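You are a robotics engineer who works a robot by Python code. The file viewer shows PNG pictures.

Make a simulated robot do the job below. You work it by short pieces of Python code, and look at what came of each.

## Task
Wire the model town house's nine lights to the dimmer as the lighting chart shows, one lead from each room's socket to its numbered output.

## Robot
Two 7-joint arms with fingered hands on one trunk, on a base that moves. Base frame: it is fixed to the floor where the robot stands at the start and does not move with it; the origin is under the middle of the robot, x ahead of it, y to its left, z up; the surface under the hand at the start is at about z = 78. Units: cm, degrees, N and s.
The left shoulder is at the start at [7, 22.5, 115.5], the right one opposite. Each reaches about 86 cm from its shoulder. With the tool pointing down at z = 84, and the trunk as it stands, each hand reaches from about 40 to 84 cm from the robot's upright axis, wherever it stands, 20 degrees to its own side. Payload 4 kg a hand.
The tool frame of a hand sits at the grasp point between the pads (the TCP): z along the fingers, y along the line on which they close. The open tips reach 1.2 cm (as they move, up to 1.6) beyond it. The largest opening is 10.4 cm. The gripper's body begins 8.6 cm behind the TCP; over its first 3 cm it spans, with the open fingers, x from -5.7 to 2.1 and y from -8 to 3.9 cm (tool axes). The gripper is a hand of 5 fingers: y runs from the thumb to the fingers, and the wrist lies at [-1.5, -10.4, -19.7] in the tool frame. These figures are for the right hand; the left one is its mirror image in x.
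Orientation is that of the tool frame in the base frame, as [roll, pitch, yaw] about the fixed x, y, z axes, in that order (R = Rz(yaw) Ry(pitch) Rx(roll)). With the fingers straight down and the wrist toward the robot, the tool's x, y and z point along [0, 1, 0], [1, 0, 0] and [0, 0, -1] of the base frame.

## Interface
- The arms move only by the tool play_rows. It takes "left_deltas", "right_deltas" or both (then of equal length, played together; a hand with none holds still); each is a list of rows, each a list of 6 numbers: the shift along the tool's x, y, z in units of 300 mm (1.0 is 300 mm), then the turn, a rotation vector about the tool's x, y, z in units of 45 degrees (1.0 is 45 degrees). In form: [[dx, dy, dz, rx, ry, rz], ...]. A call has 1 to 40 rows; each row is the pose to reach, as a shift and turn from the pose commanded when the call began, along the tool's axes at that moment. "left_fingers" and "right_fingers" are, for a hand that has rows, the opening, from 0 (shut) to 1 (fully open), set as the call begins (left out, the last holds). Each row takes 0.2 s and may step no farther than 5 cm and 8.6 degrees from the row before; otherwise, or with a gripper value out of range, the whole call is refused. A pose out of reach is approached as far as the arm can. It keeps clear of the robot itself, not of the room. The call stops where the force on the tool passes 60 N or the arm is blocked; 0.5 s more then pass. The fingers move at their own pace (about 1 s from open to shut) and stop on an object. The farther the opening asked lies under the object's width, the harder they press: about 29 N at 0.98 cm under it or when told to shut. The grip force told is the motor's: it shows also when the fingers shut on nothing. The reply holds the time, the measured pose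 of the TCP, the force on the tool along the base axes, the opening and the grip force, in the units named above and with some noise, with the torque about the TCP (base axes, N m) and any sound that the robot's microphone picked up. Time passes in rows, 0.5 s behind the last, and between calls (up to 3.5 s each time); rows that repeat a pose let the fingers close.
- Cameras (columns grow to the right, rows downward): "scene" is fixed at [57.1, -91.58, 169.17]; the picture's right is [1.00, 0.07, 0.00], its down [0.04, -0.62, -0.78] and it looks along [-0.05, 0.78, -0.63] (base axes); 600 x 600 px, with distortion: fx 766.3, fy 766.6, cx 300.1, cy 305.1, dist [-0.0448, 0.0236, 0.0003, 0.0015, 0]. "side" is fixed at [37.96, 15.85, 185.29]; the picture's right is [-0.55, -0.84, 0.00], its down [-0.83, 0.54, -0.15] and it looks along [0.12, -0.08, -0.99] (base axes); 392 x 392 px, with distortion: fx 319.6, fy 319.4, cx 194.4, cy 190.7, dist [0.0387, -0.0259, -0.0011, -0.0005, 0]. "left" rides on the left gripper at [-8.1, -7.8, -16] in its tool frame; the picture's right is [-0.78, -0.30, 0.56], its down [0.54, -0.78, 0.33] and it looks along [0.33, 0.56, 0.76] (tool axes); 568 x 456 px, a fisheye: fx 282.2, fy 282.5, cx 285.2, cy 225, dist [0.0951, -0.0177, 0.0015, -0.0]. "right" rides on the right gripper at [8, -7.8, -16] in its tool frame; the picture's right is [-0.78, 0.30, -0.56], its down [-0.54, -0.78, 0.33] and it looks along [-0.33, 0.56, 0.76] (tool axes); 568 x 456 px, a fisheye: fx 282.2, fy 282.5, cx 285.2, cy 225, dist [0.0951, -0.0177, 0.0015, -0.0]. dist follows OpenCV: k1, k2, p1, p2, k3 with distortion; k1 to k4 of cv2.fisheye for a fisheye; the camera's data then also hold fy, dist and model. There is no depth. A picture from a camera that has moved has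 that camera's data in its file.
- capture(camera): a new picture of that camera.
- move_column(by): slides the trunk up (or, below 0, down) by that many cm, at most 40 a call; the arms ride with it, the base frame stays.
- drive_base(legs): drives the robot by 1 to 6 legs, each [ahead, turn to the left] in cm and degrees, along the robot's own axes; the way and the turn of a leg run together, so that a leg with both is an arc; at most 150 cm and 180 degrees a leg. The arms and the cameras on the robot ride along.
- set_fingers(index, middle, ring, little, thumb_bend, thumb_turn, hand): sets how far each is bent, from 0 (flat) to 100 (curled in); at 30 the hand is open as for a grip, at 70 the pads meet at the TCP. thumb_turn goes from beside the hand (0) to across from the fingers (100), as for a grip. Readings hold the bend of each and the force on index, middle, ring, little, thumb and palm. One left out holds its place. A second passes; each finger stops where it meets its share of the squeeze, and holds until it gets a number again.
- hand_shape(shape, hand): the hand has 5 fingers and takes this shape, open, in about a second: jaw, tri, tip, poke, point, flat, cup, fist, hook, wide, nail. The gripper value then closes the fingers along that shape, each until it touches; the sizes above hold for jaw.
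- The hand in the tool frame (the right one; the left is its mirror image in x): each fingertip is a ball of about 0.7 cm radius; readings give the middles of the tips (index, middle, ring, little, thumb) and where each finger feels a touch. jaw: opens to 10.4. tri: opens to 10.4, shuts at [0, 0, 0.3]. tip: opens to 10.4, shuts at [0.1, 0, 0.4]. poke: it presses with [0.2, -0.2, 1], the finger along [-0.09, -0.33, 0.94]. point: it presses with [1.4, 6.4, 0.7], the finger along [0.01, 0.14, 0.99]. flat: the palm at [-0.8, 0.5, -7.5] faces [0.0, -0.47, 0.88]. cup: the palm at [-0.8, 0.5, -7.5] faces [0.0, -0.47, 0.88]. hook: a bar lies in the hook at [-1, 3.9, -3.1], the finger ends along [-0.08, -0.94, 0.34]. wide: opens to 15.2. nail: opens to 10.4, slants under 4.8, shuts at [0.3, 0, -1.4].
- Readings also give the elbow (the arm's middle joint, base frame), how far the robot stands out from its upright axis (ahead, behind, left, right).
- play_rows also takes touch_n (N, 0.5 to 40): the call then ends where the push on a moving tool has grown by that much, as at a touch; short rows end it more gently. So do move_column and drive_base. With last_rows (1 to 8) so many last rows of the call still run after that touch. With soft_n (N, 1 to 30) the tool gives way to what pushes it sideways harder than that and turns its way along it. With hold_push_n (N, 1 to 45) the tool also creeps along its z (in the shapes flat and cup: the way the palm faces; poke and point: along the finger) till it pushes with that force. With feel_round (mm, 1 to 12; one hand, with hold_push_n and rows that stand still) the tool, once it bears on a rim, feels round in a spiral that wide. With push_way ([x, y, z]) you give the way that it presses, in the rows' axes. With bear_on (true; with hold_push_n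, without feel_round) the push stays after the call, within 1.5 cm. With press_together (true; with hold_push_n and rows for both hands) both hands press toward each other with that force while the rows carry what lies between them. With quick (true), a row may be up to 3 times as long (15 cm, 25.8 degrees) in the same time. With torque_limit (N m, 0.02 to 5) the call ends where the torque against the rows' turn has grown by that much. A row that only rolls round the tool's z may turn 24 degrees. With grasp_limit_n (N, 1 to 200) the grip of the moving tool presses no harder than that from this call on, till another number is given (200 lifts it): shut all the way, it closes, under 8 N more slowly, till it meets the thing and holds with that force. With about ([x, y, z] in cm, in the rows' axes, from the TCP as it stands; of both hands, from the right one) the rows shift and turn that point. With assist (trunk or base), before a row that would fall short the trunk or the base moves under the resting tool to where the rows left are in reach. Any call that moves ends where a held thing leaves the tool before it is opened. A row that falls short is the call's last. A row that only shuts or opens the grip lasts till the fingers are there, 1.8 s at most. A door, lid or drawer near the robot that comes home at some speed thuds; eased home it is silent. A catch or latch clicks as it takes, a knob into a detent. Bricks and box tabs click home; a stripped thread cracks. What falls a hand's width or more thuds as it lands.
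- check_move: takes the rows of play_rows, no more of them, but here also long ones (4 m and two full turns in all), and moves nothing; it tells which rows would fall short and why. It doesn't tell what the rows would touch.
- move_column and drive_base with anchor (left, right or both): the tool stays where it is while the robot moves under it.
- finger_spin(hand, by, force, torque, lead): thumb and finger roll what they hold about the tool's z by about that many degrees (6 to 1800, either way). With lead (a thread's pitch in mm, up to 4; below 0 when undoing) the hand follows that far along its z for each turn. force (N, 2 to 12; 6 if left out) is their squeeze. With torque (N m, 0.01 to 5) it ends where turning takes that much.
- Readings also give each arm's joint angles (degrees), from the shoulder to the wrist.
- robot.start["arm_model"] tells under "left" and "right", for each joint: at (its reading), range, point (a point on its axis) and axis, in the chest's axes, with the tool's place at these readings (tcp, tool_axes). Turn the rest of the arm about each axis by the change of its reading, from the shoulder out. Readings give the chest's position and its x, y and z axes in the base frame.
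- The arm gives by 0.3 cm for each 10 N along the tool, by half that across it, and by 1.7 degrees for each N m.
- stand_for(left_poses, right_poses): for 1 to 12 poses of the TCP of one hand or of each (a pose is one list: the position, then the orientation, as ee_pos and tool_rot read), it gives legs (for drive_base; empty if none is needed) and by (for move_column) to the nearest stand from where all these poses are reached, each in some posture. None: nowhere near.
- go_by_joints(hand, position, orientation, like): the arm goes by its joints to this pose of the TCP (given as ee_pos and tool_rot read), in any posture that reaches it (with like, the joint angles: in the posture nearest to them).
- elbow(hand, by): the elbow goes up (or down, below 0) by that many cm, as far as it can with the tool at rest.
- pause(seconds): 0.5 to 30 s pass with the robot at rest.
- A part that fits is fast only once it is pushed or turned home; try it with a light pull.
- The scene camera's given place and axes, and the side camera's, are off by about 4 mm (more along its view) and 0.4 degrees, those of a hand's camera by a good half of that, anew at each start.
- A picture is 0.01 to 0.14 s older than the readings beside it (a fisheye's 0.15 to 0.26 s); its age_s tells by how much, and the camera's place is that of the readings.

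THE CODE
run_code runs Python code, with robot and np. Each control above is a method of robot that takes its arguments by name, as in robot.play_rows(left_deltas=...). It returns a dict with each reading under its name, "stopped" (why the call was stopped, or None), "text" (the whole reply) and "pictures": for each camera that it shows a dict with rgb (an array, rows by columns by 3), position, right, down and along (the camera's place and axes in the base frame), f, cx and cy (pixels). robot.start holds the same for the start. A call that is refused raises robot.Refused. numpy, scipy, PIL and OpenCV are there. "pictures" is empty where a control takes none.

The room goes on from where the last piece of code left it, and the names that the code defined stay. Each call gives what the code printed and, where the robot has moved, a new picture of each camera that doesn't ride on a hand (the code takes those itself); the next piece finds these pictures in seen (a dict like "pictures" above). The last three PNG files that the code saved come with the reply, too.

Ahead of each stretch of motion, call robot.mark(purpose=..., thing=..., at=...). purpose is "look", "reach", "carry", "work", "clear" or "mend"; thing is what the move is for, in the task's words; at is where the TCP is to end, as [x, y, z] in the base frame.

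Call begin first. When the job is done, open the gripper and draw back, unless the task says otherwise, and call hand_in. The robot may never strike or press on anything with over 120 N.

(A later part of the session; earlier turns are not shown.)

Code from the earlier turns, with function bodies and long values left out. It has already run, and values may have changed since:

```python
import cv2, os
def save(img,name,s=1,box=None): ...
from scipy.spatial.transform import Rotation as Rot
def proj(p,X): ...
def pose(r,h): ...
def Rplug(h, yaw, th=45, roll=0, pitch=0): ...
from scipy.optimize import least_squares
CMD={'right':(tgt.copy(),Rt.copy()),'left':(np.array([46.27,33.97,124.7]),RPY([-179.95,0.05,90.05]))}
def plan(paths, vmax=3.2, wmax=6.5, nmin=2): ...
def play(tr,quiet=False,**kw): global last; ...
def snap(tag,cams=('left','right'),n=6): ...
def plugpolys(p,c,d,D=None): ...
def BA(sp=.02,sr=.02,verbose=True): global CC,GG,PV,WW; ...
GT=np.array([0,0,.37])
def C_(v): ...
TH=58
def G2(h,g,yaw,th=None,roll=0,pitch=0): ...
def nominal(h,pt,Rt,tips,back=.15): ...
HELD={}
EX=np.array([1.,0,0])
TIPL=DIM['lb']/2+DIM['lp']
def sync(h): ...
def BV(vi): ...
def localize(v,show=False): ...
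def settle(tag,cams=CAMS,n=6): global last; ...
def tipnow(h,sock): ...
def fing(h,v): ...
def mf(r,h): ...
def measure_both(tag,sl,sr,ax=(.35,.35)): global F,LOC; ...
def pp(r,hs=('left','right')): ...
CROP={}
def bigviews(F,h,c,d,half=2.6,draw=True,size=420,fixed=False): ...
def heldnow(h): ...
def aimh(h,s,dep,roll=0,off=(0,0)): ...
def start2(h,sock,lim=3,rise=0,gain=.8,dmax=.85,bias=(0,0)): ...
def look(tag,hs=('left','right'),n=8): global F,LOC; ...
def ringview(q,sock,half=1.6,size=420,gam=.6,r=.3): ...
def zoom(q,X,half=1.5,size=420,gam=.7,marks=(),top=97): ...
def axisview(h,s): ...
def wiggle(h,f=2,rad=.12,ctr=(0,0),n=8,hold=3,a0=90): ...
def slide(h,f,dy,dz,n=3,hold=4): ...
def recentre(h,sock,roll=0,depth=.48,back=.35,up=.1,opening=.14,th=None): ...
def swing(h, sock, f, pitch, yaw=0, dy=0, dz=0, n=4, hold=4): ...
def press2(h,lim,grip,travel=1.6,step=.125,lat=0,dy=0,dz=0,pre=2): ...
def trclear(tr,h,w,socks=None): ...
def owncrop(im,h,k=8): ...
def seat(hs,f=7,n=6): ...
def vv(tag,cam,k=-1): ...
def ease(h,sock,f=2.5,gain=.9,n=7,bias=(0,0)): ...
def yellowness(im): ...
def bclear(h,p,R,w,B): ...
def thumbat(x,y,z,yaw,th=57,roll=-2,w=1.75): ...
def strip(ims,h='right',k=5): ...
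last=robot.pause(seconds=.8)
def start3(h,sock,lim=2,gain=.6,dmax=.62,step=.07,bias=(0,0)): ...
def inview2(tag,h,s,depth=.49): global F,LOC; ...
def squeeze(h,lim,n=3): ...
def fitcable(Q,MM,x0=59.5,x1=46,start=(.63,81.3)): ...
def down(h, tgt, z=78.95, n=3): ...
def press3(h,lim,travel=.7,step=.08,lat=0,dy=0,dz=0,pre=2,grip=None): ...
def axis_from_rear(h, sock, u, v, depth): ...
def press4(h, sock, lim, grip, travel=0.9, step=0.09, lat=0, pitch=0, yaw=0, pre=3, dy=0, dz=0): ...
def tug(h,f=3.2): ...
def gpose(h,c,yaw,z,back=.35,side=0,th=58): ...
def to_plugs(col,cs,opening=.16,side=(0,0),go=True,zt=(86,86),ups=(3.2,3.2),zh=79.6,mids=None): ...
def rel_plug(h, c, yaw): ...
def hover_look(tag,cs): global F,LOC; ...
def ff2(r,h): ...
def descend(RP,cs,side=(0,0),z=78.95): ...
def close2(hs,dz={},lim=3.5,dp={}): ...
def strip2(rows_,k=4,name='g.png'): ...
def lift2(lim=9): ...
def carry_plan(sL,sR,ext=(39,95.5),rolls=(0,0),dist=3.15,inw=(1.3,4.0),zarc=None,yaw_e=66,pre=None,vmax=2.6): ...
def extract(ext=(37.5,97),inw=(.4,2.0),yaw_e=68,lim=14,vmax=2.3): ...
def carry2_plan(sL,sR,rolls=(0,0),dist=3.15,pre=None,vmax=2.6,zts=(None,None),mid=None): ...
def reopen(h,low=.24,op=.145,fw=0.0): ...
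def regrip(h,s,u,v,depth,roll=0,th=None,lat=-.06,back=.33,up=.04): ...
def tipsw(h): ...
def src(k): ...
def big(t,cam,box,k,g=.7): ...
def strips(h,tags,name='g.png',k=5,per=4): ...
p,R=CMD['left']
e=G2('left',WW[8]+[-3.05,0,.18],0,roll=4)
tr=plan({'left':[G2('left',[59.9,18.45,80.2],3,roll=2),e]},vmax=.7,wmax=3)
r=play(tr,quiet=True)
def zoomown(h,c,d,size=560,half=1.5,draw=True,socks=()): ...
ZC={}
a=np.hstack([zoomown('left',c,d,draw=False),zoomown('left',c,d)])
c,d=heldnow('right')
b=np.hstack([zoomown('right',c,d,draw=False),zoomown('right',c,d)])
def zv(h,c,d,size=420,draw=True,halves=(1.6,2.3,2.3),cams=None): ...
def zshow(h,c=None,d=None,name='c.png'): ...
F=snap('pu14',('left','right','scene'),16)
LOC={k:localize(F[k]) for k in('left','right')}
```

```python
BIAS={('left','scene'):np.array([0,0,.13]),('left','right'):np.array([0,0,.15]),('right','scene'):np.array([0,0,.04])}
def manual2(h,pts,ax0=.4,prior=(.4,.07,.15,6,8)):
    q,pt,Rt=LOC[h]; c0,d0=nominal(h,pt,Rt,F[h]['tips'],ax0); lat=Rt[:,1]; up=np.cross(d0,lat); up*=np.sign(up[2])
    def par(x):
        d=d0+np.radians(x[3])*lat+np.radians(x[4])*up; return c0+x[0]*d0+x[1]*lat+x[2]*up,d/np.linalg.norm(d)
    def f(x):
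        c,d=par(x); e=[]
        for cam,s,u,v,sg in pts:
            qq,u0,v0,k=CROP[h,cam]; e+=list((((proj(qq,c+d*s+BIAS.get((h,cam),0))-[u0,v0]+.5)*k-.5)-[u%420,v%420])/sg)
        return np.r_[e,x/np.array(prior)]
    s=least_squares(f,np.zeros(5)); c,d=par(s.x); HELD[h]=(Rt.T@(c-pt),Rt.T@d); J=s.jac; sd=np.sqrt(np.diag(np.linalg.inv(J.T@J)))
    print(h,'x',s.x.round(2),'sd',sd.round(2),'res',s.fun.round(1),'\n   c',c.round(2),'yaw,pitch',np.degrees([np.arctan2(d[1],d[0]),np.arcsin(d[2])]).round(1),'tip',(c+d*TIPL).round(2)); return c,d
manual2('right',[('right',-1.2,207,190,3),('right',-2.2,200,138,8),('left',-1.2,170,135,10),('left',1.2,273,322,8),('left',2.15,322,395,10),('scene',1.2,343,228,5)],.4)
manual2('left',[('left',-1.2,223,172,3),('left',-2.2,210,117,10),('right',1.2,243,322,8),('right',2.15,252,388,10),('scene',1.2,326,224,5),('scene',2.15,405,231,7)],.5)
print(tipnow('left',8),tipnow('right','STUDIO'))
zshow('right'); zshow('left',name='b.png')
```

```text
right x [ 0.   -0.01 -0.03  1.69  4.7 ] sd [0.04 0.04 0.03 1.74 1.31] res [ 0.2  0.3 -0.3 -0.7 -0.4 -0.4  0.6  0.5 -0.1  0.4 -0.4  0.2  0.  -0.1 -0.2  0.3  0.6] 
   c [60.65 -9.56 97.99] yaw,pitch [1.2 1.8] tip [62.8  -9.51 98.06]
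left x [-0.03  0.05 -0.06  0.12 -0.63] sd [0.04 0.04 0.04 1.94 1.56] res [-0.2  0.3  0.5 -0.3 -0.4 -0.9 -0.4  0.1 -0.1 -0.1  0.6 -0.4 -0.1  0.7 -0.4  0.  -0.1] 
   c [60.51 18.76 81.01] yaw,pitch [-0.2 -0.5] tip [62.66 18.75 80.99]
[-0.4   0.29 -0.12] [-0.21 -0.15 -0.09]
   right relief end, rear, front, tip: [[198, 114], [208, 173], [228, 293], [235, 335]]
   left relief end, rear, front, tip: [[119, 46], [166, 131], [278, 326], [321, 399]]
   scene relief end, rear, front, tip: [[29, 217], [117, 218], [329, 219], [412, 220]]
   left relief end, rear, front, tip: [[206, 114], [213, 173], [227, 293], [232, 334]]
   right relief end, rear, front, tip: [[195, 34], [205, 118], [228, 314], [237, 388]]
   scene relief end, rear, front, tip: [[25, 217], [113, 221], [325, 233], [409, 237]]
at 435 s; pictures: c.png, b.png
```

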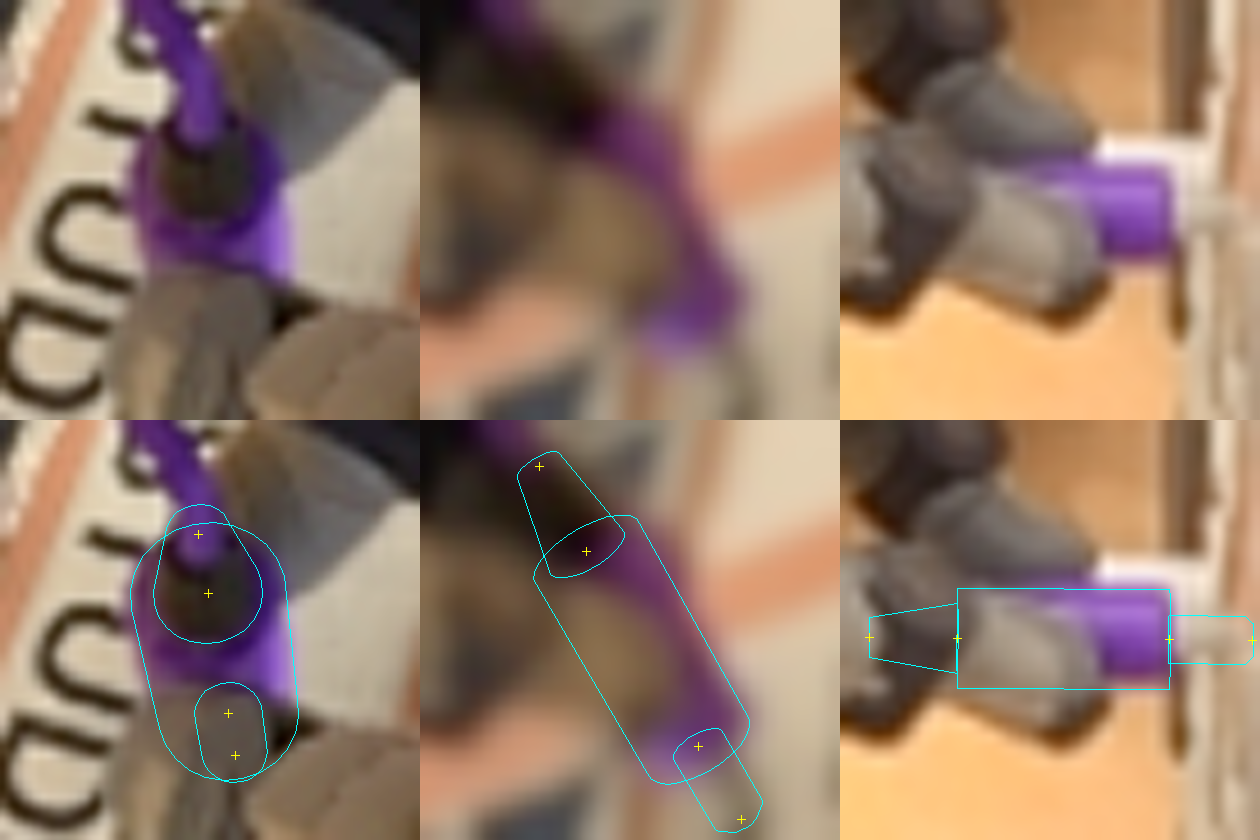

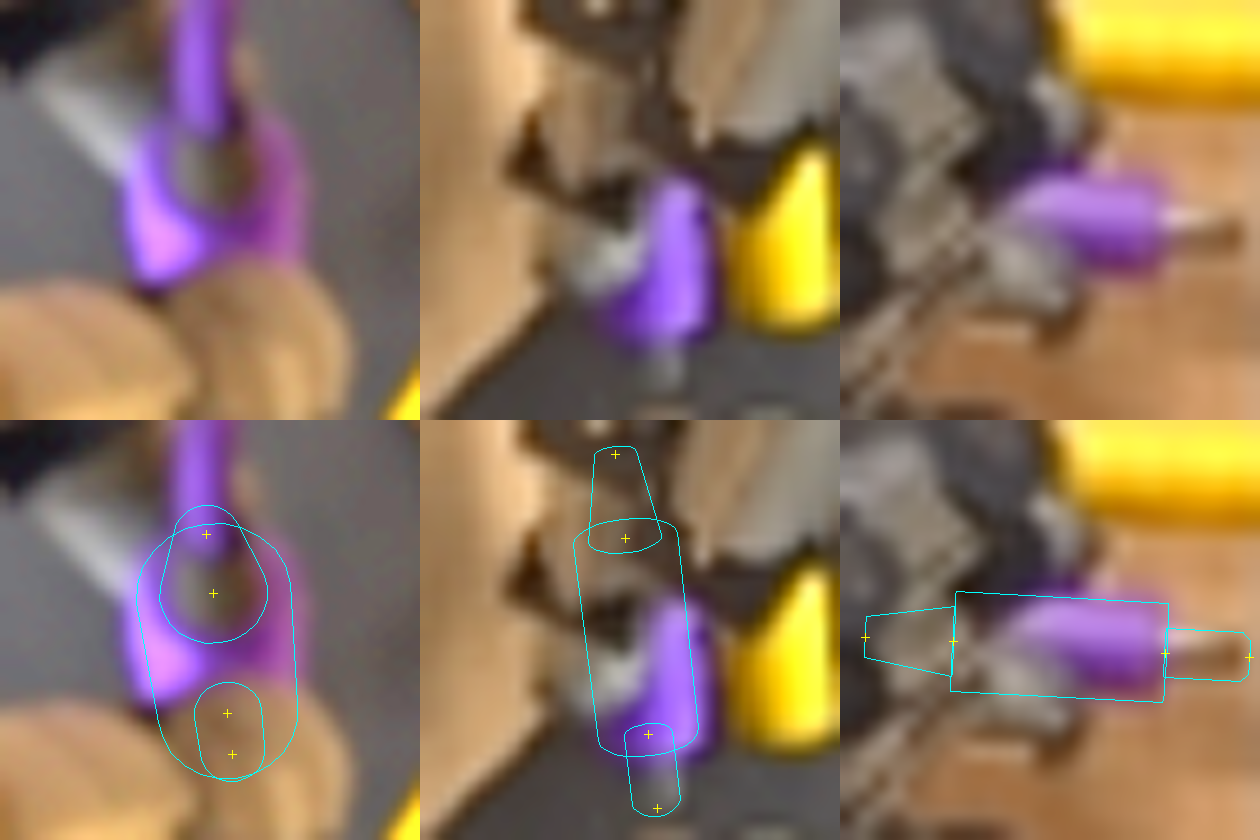

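```python
OFF={}
def anchor(h):
    # offset between the located tool and its reading, valid nearby
    OFF[h]=LOC[h][1]-F[h]['tp'] if 'tp' in F[h] else LOC[h][1]-pose(last,h)[0]
    OFF[h]=LOC[h][1]-pose(last,h)[0]; OFF[h,'R']=LOC[h][2]@pose(last,h)[1].T
def tipread(h,s,r=None):
    p,R=pose(last if r is None else r,h); R=OFF[h,'R']@R; p=p+OFF[h]; c=p+R@HELD[h][0]; d=R@HELD[h][1]
    return c+d*TIPL-WW[s],c-d*.4-WW[s]
def feed(h,s,dep,gain=.9,lim=2.5,bias=(0,0),R=None,n=2):
    t,g=tipread(h,s); p,R0=CMD[h]; e=(g[1:]*.7+t[1:]*.3)-bias
    p1=p+np.r_[dep-t[0],-e*gain]; tr=[(p+(p1-p)*(i+1)/n,R0) for i in range(n)]+[(p1,R0)]*2
    r=play({h:tr},touch_n=lim,quiet=True)
    if r['stopped']: CMD[h]=(np.r_[p[0]+tipread(h,s)[0][0]-t[0]+.03,p1[1:]],R0)
    t2,g2=tipread(h,s); print(h,'feed to',dep,'tip',t2.round(2),'pinch',g2[1:].round(2),'F',mf(r,h),'ff',ff2(r,h),r['stopped'] and r['stopped'][:12]); return r
h='left'; anchor(h); sync(h); print(OFF[h].round(2),tipread(h,8))
robot.mark(purpose='work',thing='push the purple plug into output 8',at=list(aimh(h,8,.95,4)[0]))
g=aimh(h,8,-.2,4); tr=plan({h:[g]},vmax=.3,wmax=2.5,nmin=2); tr[h].append(g); play(tr,quiet=True); print(tipread(h,8)[0].round(2))
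feed(h,8,.0)
look('pu15',('left',)); anchor(h); print(OFF[h].round(2),tipread(h,8)); zshow('left')
```

```text
[-0.13 -0.11 -0.1 ] (array([-0.39683457,  0.28750792, -0.11613361]), array([-2.94670763,  0.29547147, -0.09196866]))
[-0.23 -0.24  0.13]
left feed to 0.0 tip [-0.05  0.15  0.04] pinch [0.16 0.04] F [-0.91, -0.19, -0.05] ff (5.4, 5.3) None
[-0.05 -0.16 -0.06] (array([0.04349554, 0.11992471, 0.08564982]), array([-2.50646733,  0.1334148 ,  0.08836754]))
   left relief end, rear, front, tip: [[206, 114], [213, 173], [227, 293], [232, 334]]
   right relief end, rear, front, tip: [[206, 39], [217, 123], [240, 318], [250, 392]]
   scene relief end, rear, front, tip: [[32, 216], [120, 220], [332, 230], [416, 234]]
at 438 s; pictures: scene, side, c.png
```

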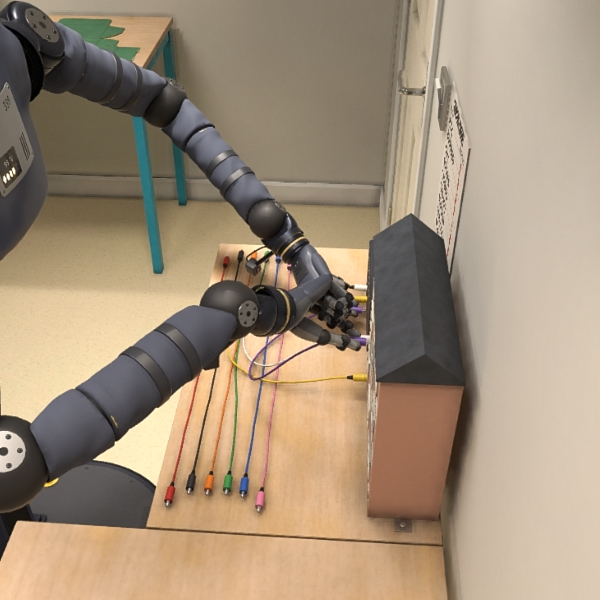

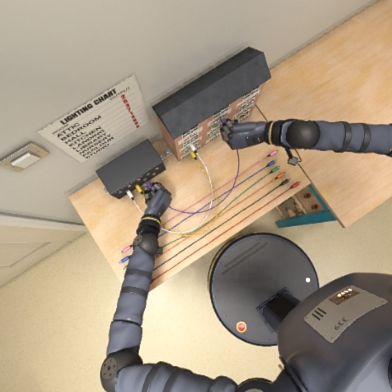

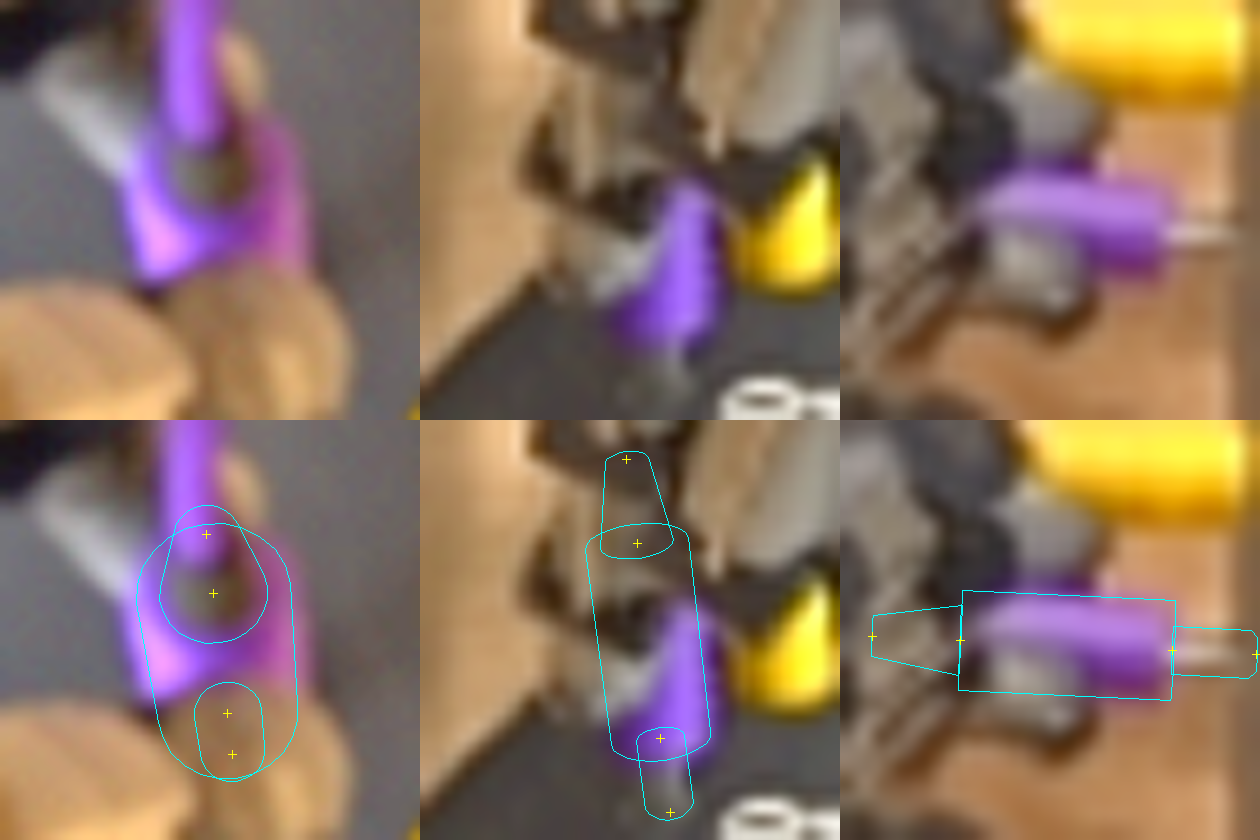

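```python
feed(h,8,.16,gain=.35)
feed(h,8,.28,gain=.35)
look('pu16',('left',)); anchor(h); print(OFF[h].round(2),[a.round(2) for a in tipread(h,8)]); zshow('left')
```

```text
left feed to 0.16 tip [ 0.07 -0.05 -0.05] pinch [-0.04 -0.05] F [-1.74, -0.62, -0.16] ff (5.3, 5.6) None
left feed to 0.28 tip [0.35 0.06 0.03] pinch [0.06 0.04] F [-2.43, -0.95, 0.06] ff (10.7, 10.2) None
[-0.06 -0.11 -0.07] [array([0.33, 0.11, 0.04]), array([-2.22,  0.1 ,  0.04])]
   left relief end, rear, front, tip: [[206, 114], [213, 173], [227, 293], [232, 334]]
   right relief end, rear, front, tip: [[203, 39], [214, 123], [238, 315], [248, 388]]
   scene relief end, rear, front, tip: [[24, 222], [113, 226], [325, 235], [409, 239]]
at 440 s; pictures: scene, side, c.png
```

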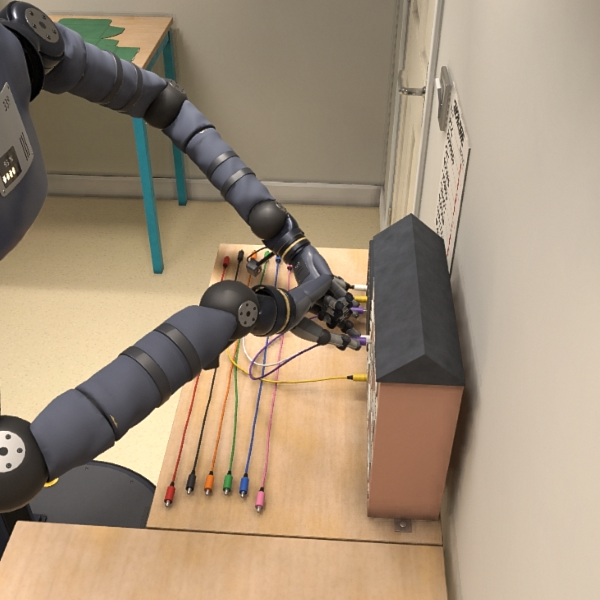

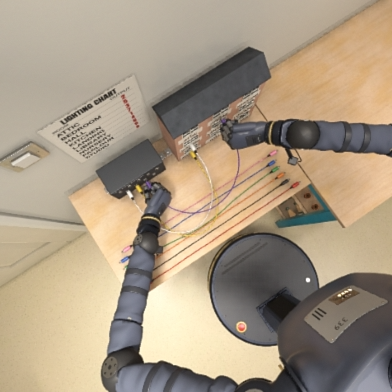

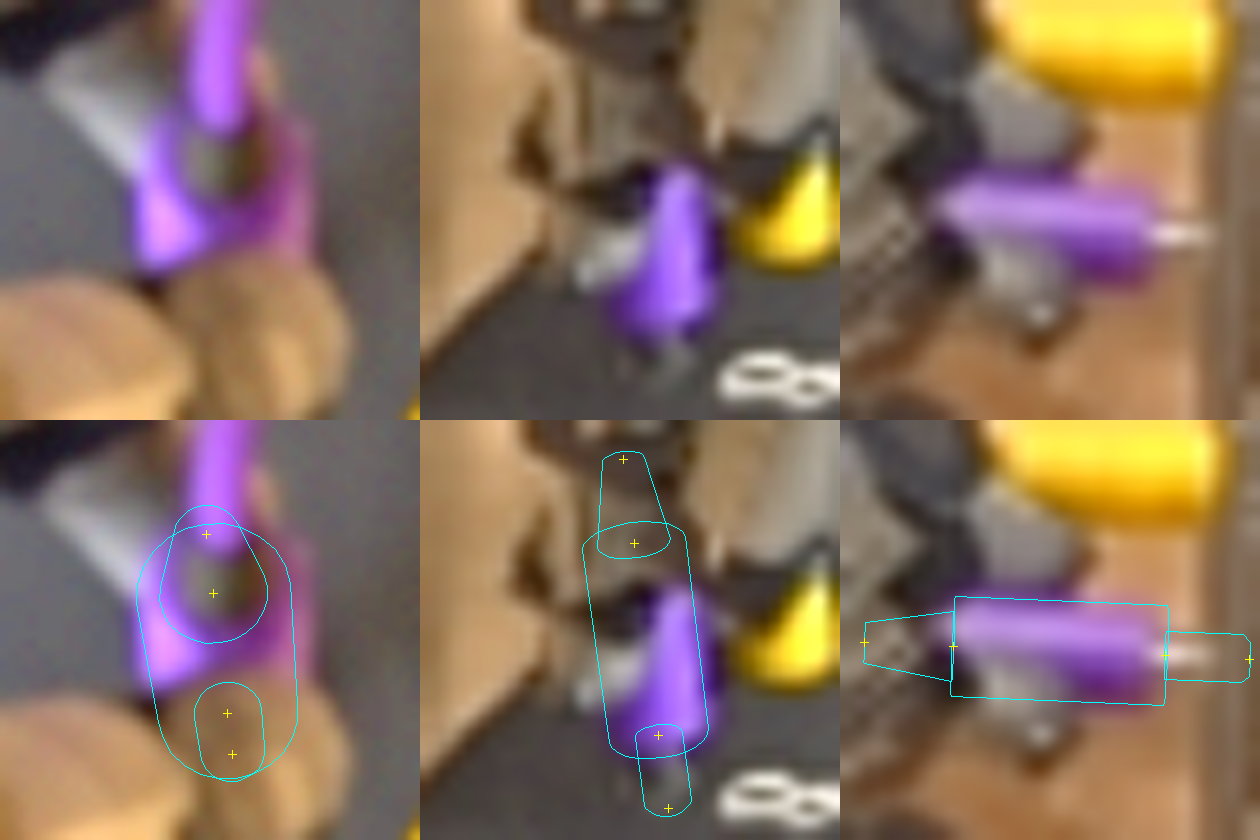

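```python
feed(h,8,.44,gain=.3,bias=(0,.04))
look('pu17',('left',)); anchor(h); print(OFF[h].round(2),[a.round(2) for a in tipread(h,8)],mf(last,h)); zshow('left')
```

```text
left feed to 0.44 tip [ 0.28 -0.24 -0.03] pinch [-0.25 -0.03] F [-3.13, -0.44, -0.06] ff (10.0, 9.6) None
[-0.01  0.14 -0.03] [array([ 0.32,  0.02, -0.01]), array([-2.23,  0.01, -0.  ])] [-3.09, -0.71, -0.05]
   left relief end, rear, front, tip: [[206, 114], [213, 173], [227, 293], [232, 334]]
   right relief end, rear, front, tip: [[195, 43], [206, 126], [231, 318], [240, 391]]
   scene relief end, rear, front, tip: [[24, 214], [112, 218], [324, 227], [409, 231]]
at 442 s; pictures: scene, side, c.png
```

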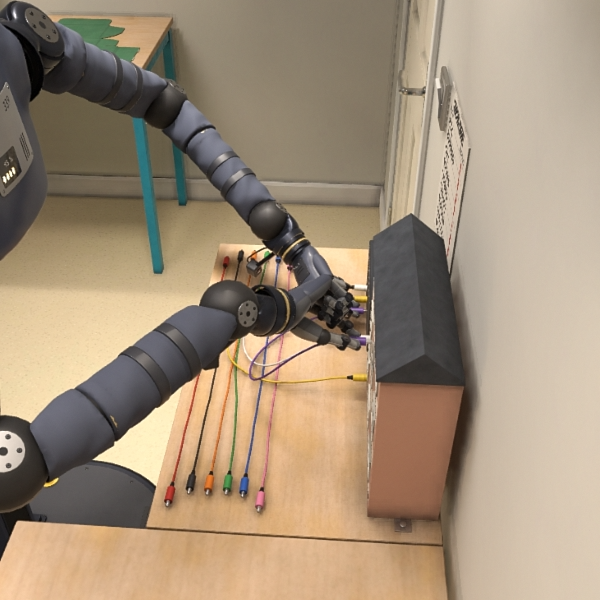

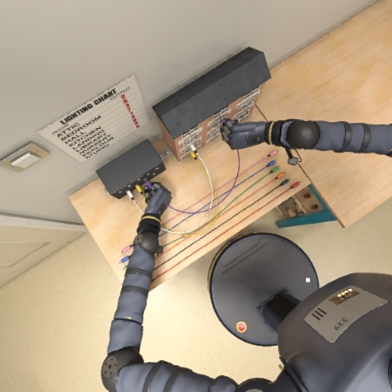

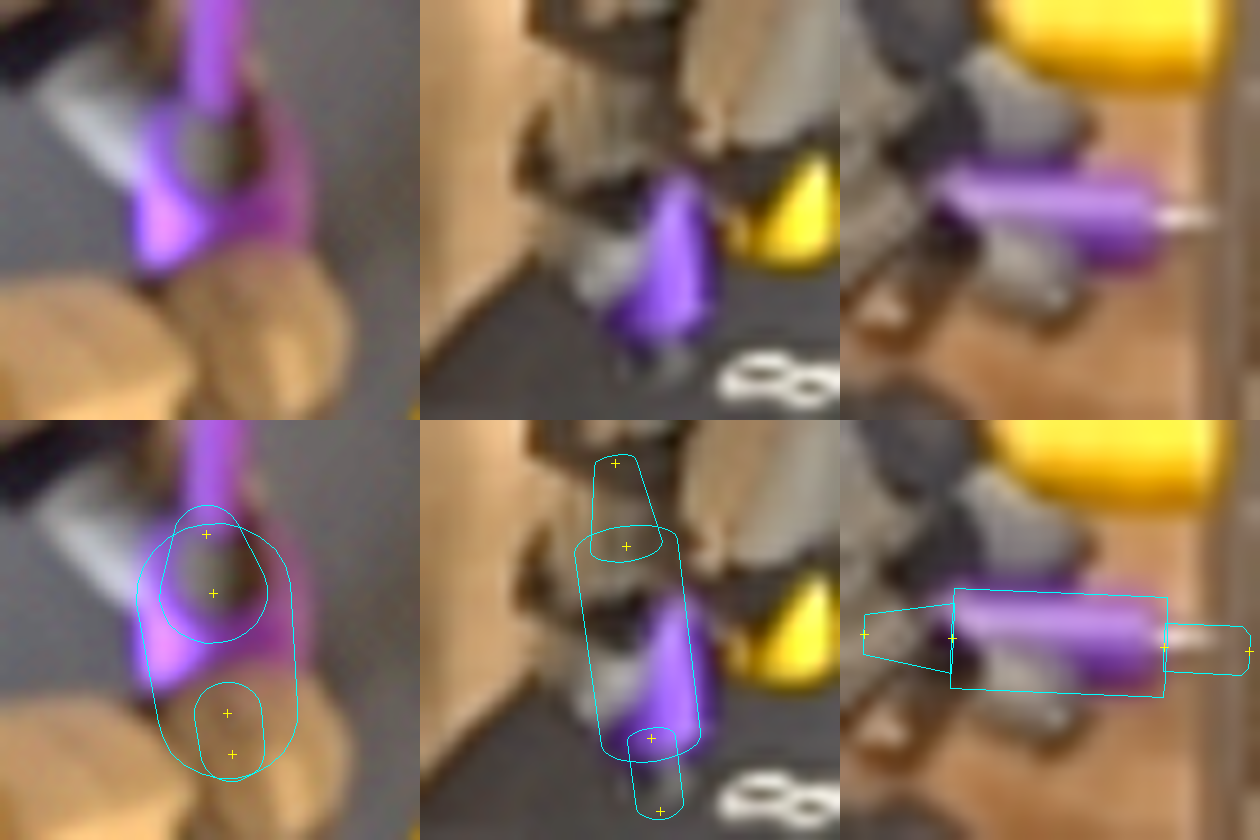

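```python
def nudge(h,dp,n=2,**kw):
    p,R=CMD[h]; p1=p+np.array(dp,float); r=play({h:[(p+(p1-p)*(i+1)/n,R) for i in range(n)]+[(p1,R)]*2},quiet=True,**kw)
    print(h,'nudge',dp,'F',mf(r,h),'ff',ff2(r,h),r['stopped'] and r['stopped'][:40],[l[:60] for l in r['text'].split('\n') if l.startswith('heard')]); return r
def lk(tag,h,s,depth=None,n=10,pause=False):
    global F,LOC
    F=settle(tag,('left','right','scene'),n) if pause else snap(tag,('left','right','scene'),n); LOC={k:localize(F[k]) for k in('left','right')}
    print(h,'rigid tip',tipnow(h,s),'tool',LOC[h][1].round(2),'reading',last[h+'_ee_pos'],'cmd',CMD[h][0].round(2))
    if depth is None: zshow(h)
    else: zshow(h,WW[s]+[depth-TIPL,0,0],EX)
nudge('left',[.13,0,.03])
lk('pu18','left',8,.3)
```

```text
left nudge [0.13, 0, 0.03] F [-4.48, -0.1, 0.12] ff (10.3, 10.0) None []
left rigid tip [ 0.45  0.02 -0.04] tool [60.59 18.27 81.49] reading [60.65, 18.31, 81.58] cmd [60.74 18.4  81.43]
   left relief end, rear, front, tip: [[209, 114], [216, 173], [230, 294], [235, 336]]
   right relief end, rear, front, tip: [[193, 44], [204, 127], [229, 320], [239, 393]]
   scene relief end, rear, front, tip: [[38, 215], [126, 218], [338, 228], [423, 231]]
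at 443 s; pictures: scene, side, c.png
```

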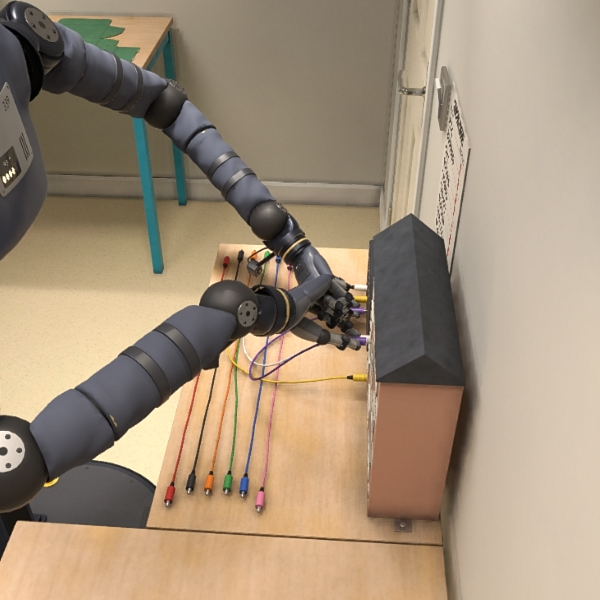

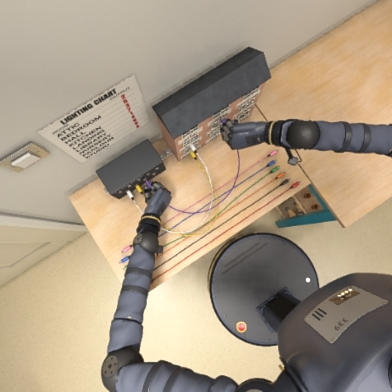

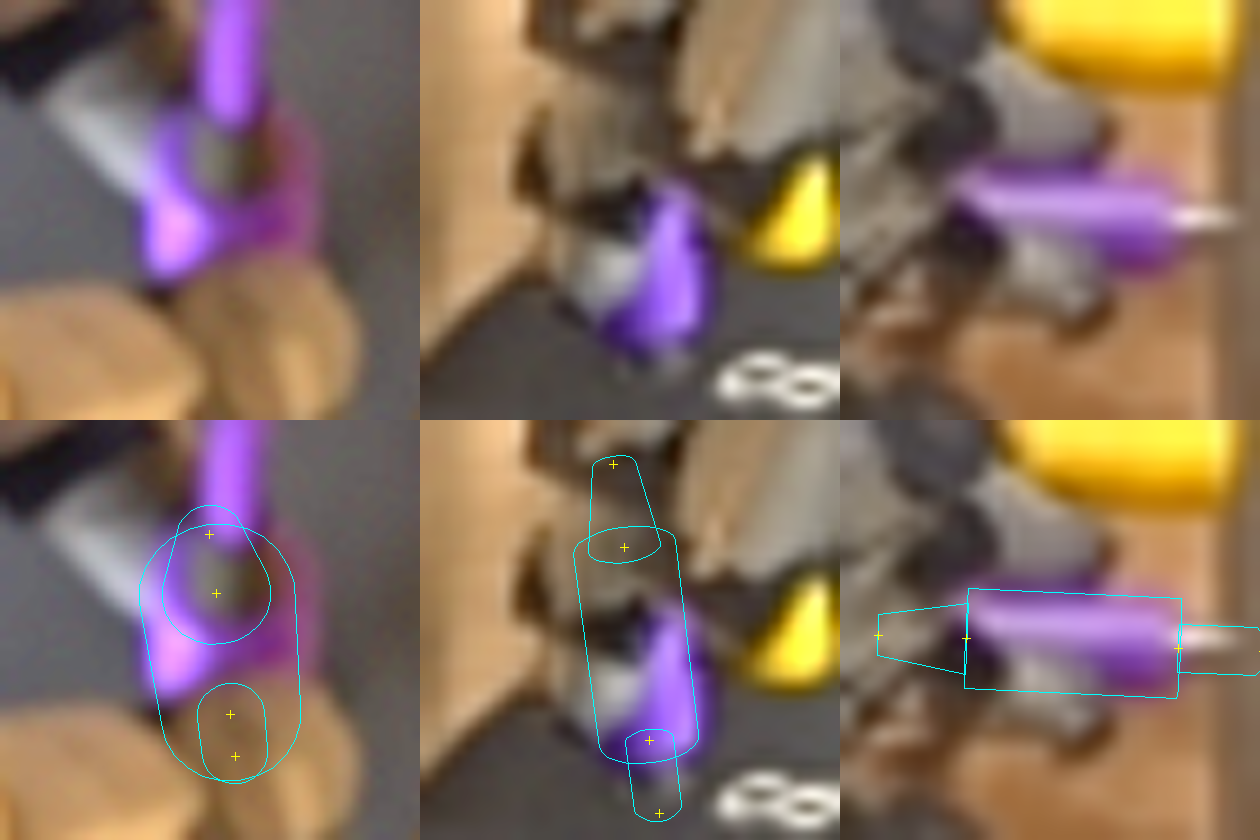

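```python
def raw(h,u,v,cam=None):
    q,u0,v0,k=CROP[h,cam or h]; return (np.array([u%420,v%420])+.5)/k-.5+[u0,v0]
print(raw('left',232,160).round(1))
def reopen(h,low=.2,op=.145,back=0.0):
    p,R=CMD[h]
    if back: play({h:[(p-[back,0,0],R)]},quiet=True); p,R=CMD[h]
    tr={h:[(p,R),(p,R),(p+[0,0,-low*.5],R),(p+[0,0,-low],R)]}
    r=play(tr,quiet=True,grasp_limit_n=5,**fing(h,op)); print(h,'open',r[h+'_gripper_width'],ff2(r,h)); return r
reopen('left',low=.25,back=.2)
lk('pu19','left',8,.26)
```

```text
[293.  271.1]
left open 1.56 (0.0, 0.1)
left rigid tip [ 0.43  0.09 -0.18] tool [60.57 18.33 81.35] reading [60.45, 18.36, 81.18] cmd [60.54 18.4  81.18]
   left relief end, rear, front, tip: [[205, 113], [213, 172], [229, 293], [235, 335]]
   right relief end, rear, front, tip: [[196, 36], [207, 120], [232, 313], [242, 386]]
   scene relief end, rear, front, tip: [[34, 214], [123, 218], [335, 228], [419, 231]]
at 446 s; pictures: scene, side, c.png
```

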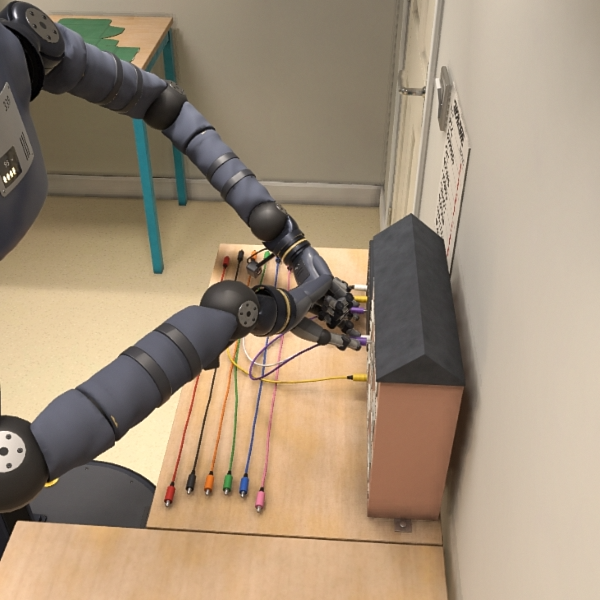

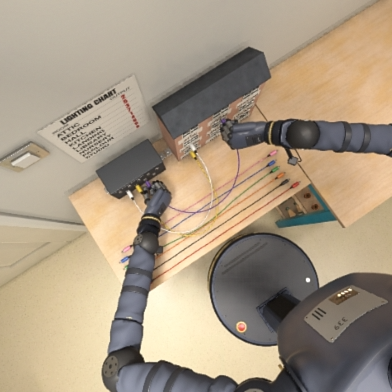

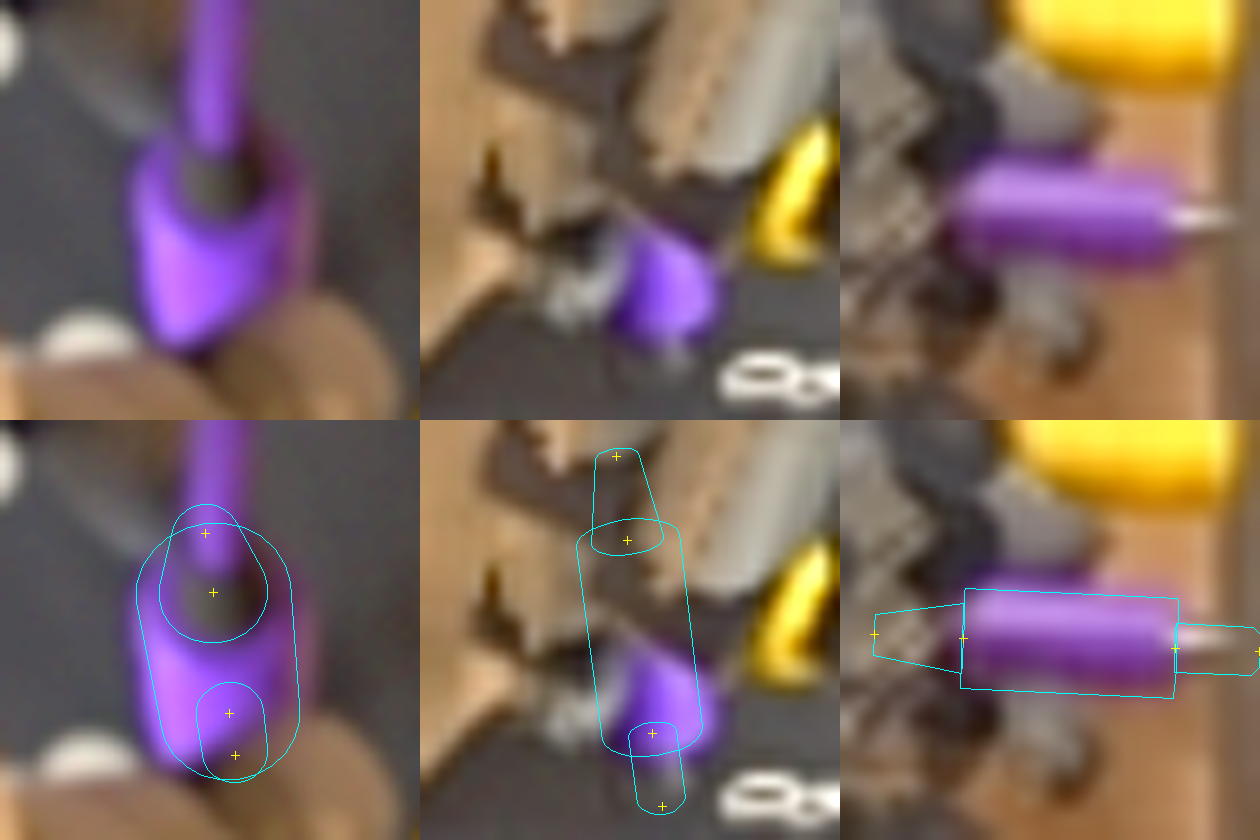

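```python
print(raw('left',221,185).round(1),raw('left',224,250).round(1),CROP['left','left'][1:])
cP,dP=axis_from_rear('left',8,221,185,.26); tipsw('left')
q,pt,Rt=LOC['left']
for nm,P in(('G',pt+Rt@GT),('plug at G',cP+dP*((pt+Rt@GT-cP)@dP))): print(nm,P.round(2),proj(q,P).round(1))
c,d=heldnow('left'); print('held rear',proj(q,c-d*1.2).round(1),'held pinch',proj(q,c-d*.5).round(1))
strips('left',['pu13','pu15','pu17','pu18','pu19','pu7','in7','pu4'])
print(np.degrees(Rot.from_matrix(Rplug('left',0,TH,4).T@Rt).as_rotvec()).round(1))
```

```text
[289.8 273.8] [290.1 280.9] (266, 254, 9.130434782608695)
rear - axis [ 0.12 -0.02] pitch,yaw [ 0.3 -2.1]
tool [60.57 18.33 81.35] cmd [60.54 18.4  81.18] G [60.88 18.35 81.16] tips world [60.85 16.87 80.97] [60.83 19.92 81.3 ] mid [60.84 18.39 81.13]
G [60.88 18.35 81.16] [288.3 276.6]
plug at G [60.89 18.55 81.1 ] [290.2 278.8]
held rear [291.9 273.5] held pinch [292.4 277.6]
[ 0.3  0.5 -0.1]
at 446 s; pictures: g.png
```

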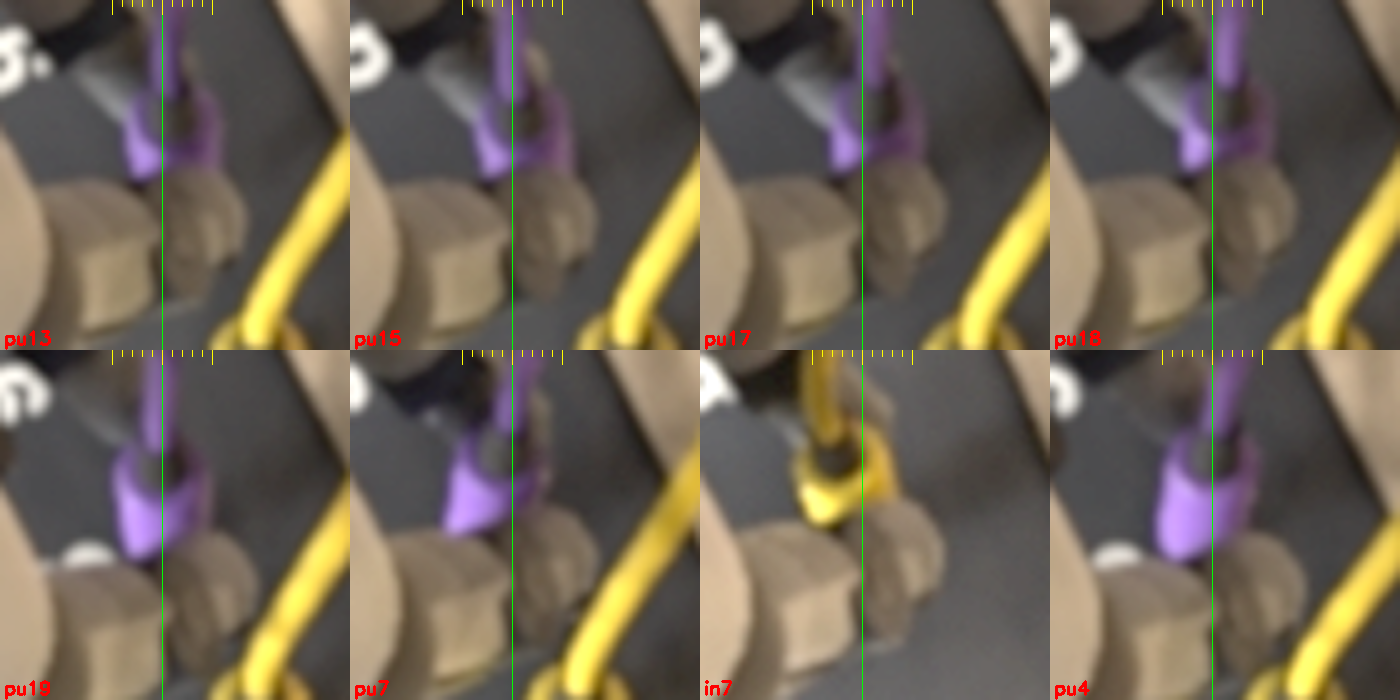

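```python
def close1(h,lim=5,n=4):
    r=play({h:[CMD[h]]*n},grasp_limit_n=lim,quiet=True,**fing(h,0.0)); print(h,'closed',ff2(r,h),mf(r,h)); return r
close1('left'); lk('pu20','left',8,.26); print(CROP['left','left'][1:])
```

```text
left closed (4.0, 4.0) [0.04, 0.26, -0.06]
left rigid tip [ 0.37  0.09 -0.27] tool [60.51 18.33 81.26] reading [60.47, 18.35, 81.17] cmd [60.54 18.4  81.18]
   left relief end, rear, front, tip: [[202, 112], [211, 170], [228, 291], [234, 332]]
   right relief end, rear, front, tip: [[196, 36], [207, 119], [232, 312], [242, 386]]
   scene relief end, rear, front, tip: [[34, 214], [123, 218], [335, 228], [419, 231]]
(265, 255, 9.130434782608695)
at 447 s; pictures: scene, side, c.png
```

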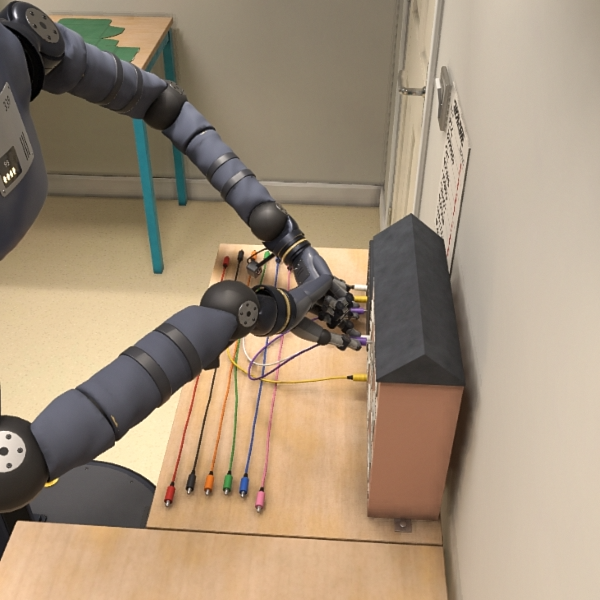

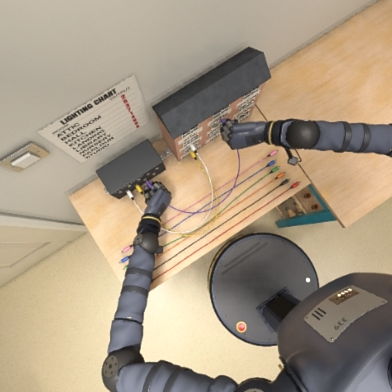

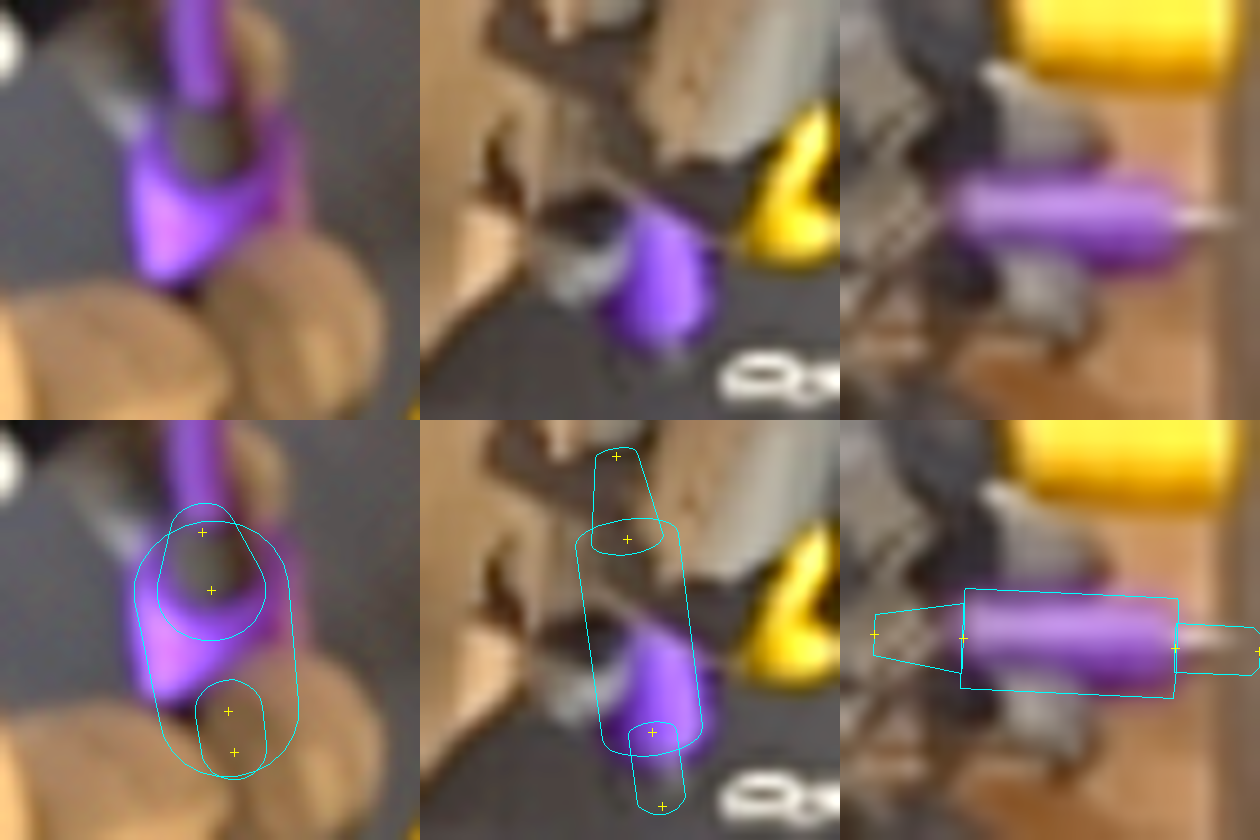

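```python
r=press3('left',7,travel=1.0,step=.1,lat=.08,dy=.14,dz=.02,pre=2,grip=13)
lk('pu21','left',8,.5); print(CROP['left','left'][1:])
```

```text
left press: moved [0.27 0.04 0.26] F [-2.1, 1.1, 0.5] g 13.2 ff 12.1 12.0 ang [-9, 0] tips [-0.12, 1.02, 0.31] [-0.11, -1.01, 0.34] ['stopped in row 9 (left hand): the force on the tool changed by as much']
left rigid tip [ 0.54  0.12 -0.19] tool [60.68 18.37 81.36] reading [60.74, 18.39, 81.43] cmd [60.82 18.39 81.43]
   left relief end, rear, front, tip: [[206, 107], [213, 166], [228, 287], [233, 328]]
   right relief end, rear, front, tip: [[198, 43], [209, 127], [234, 319], [244, 392]]
   scene relief end, rear, front, tip: [[23, 215], [111, 219], [324, 228], [408, 232]]
(266, 255, 9.130434782608695)
at 449 s; pictures: scene, side, c.png
```

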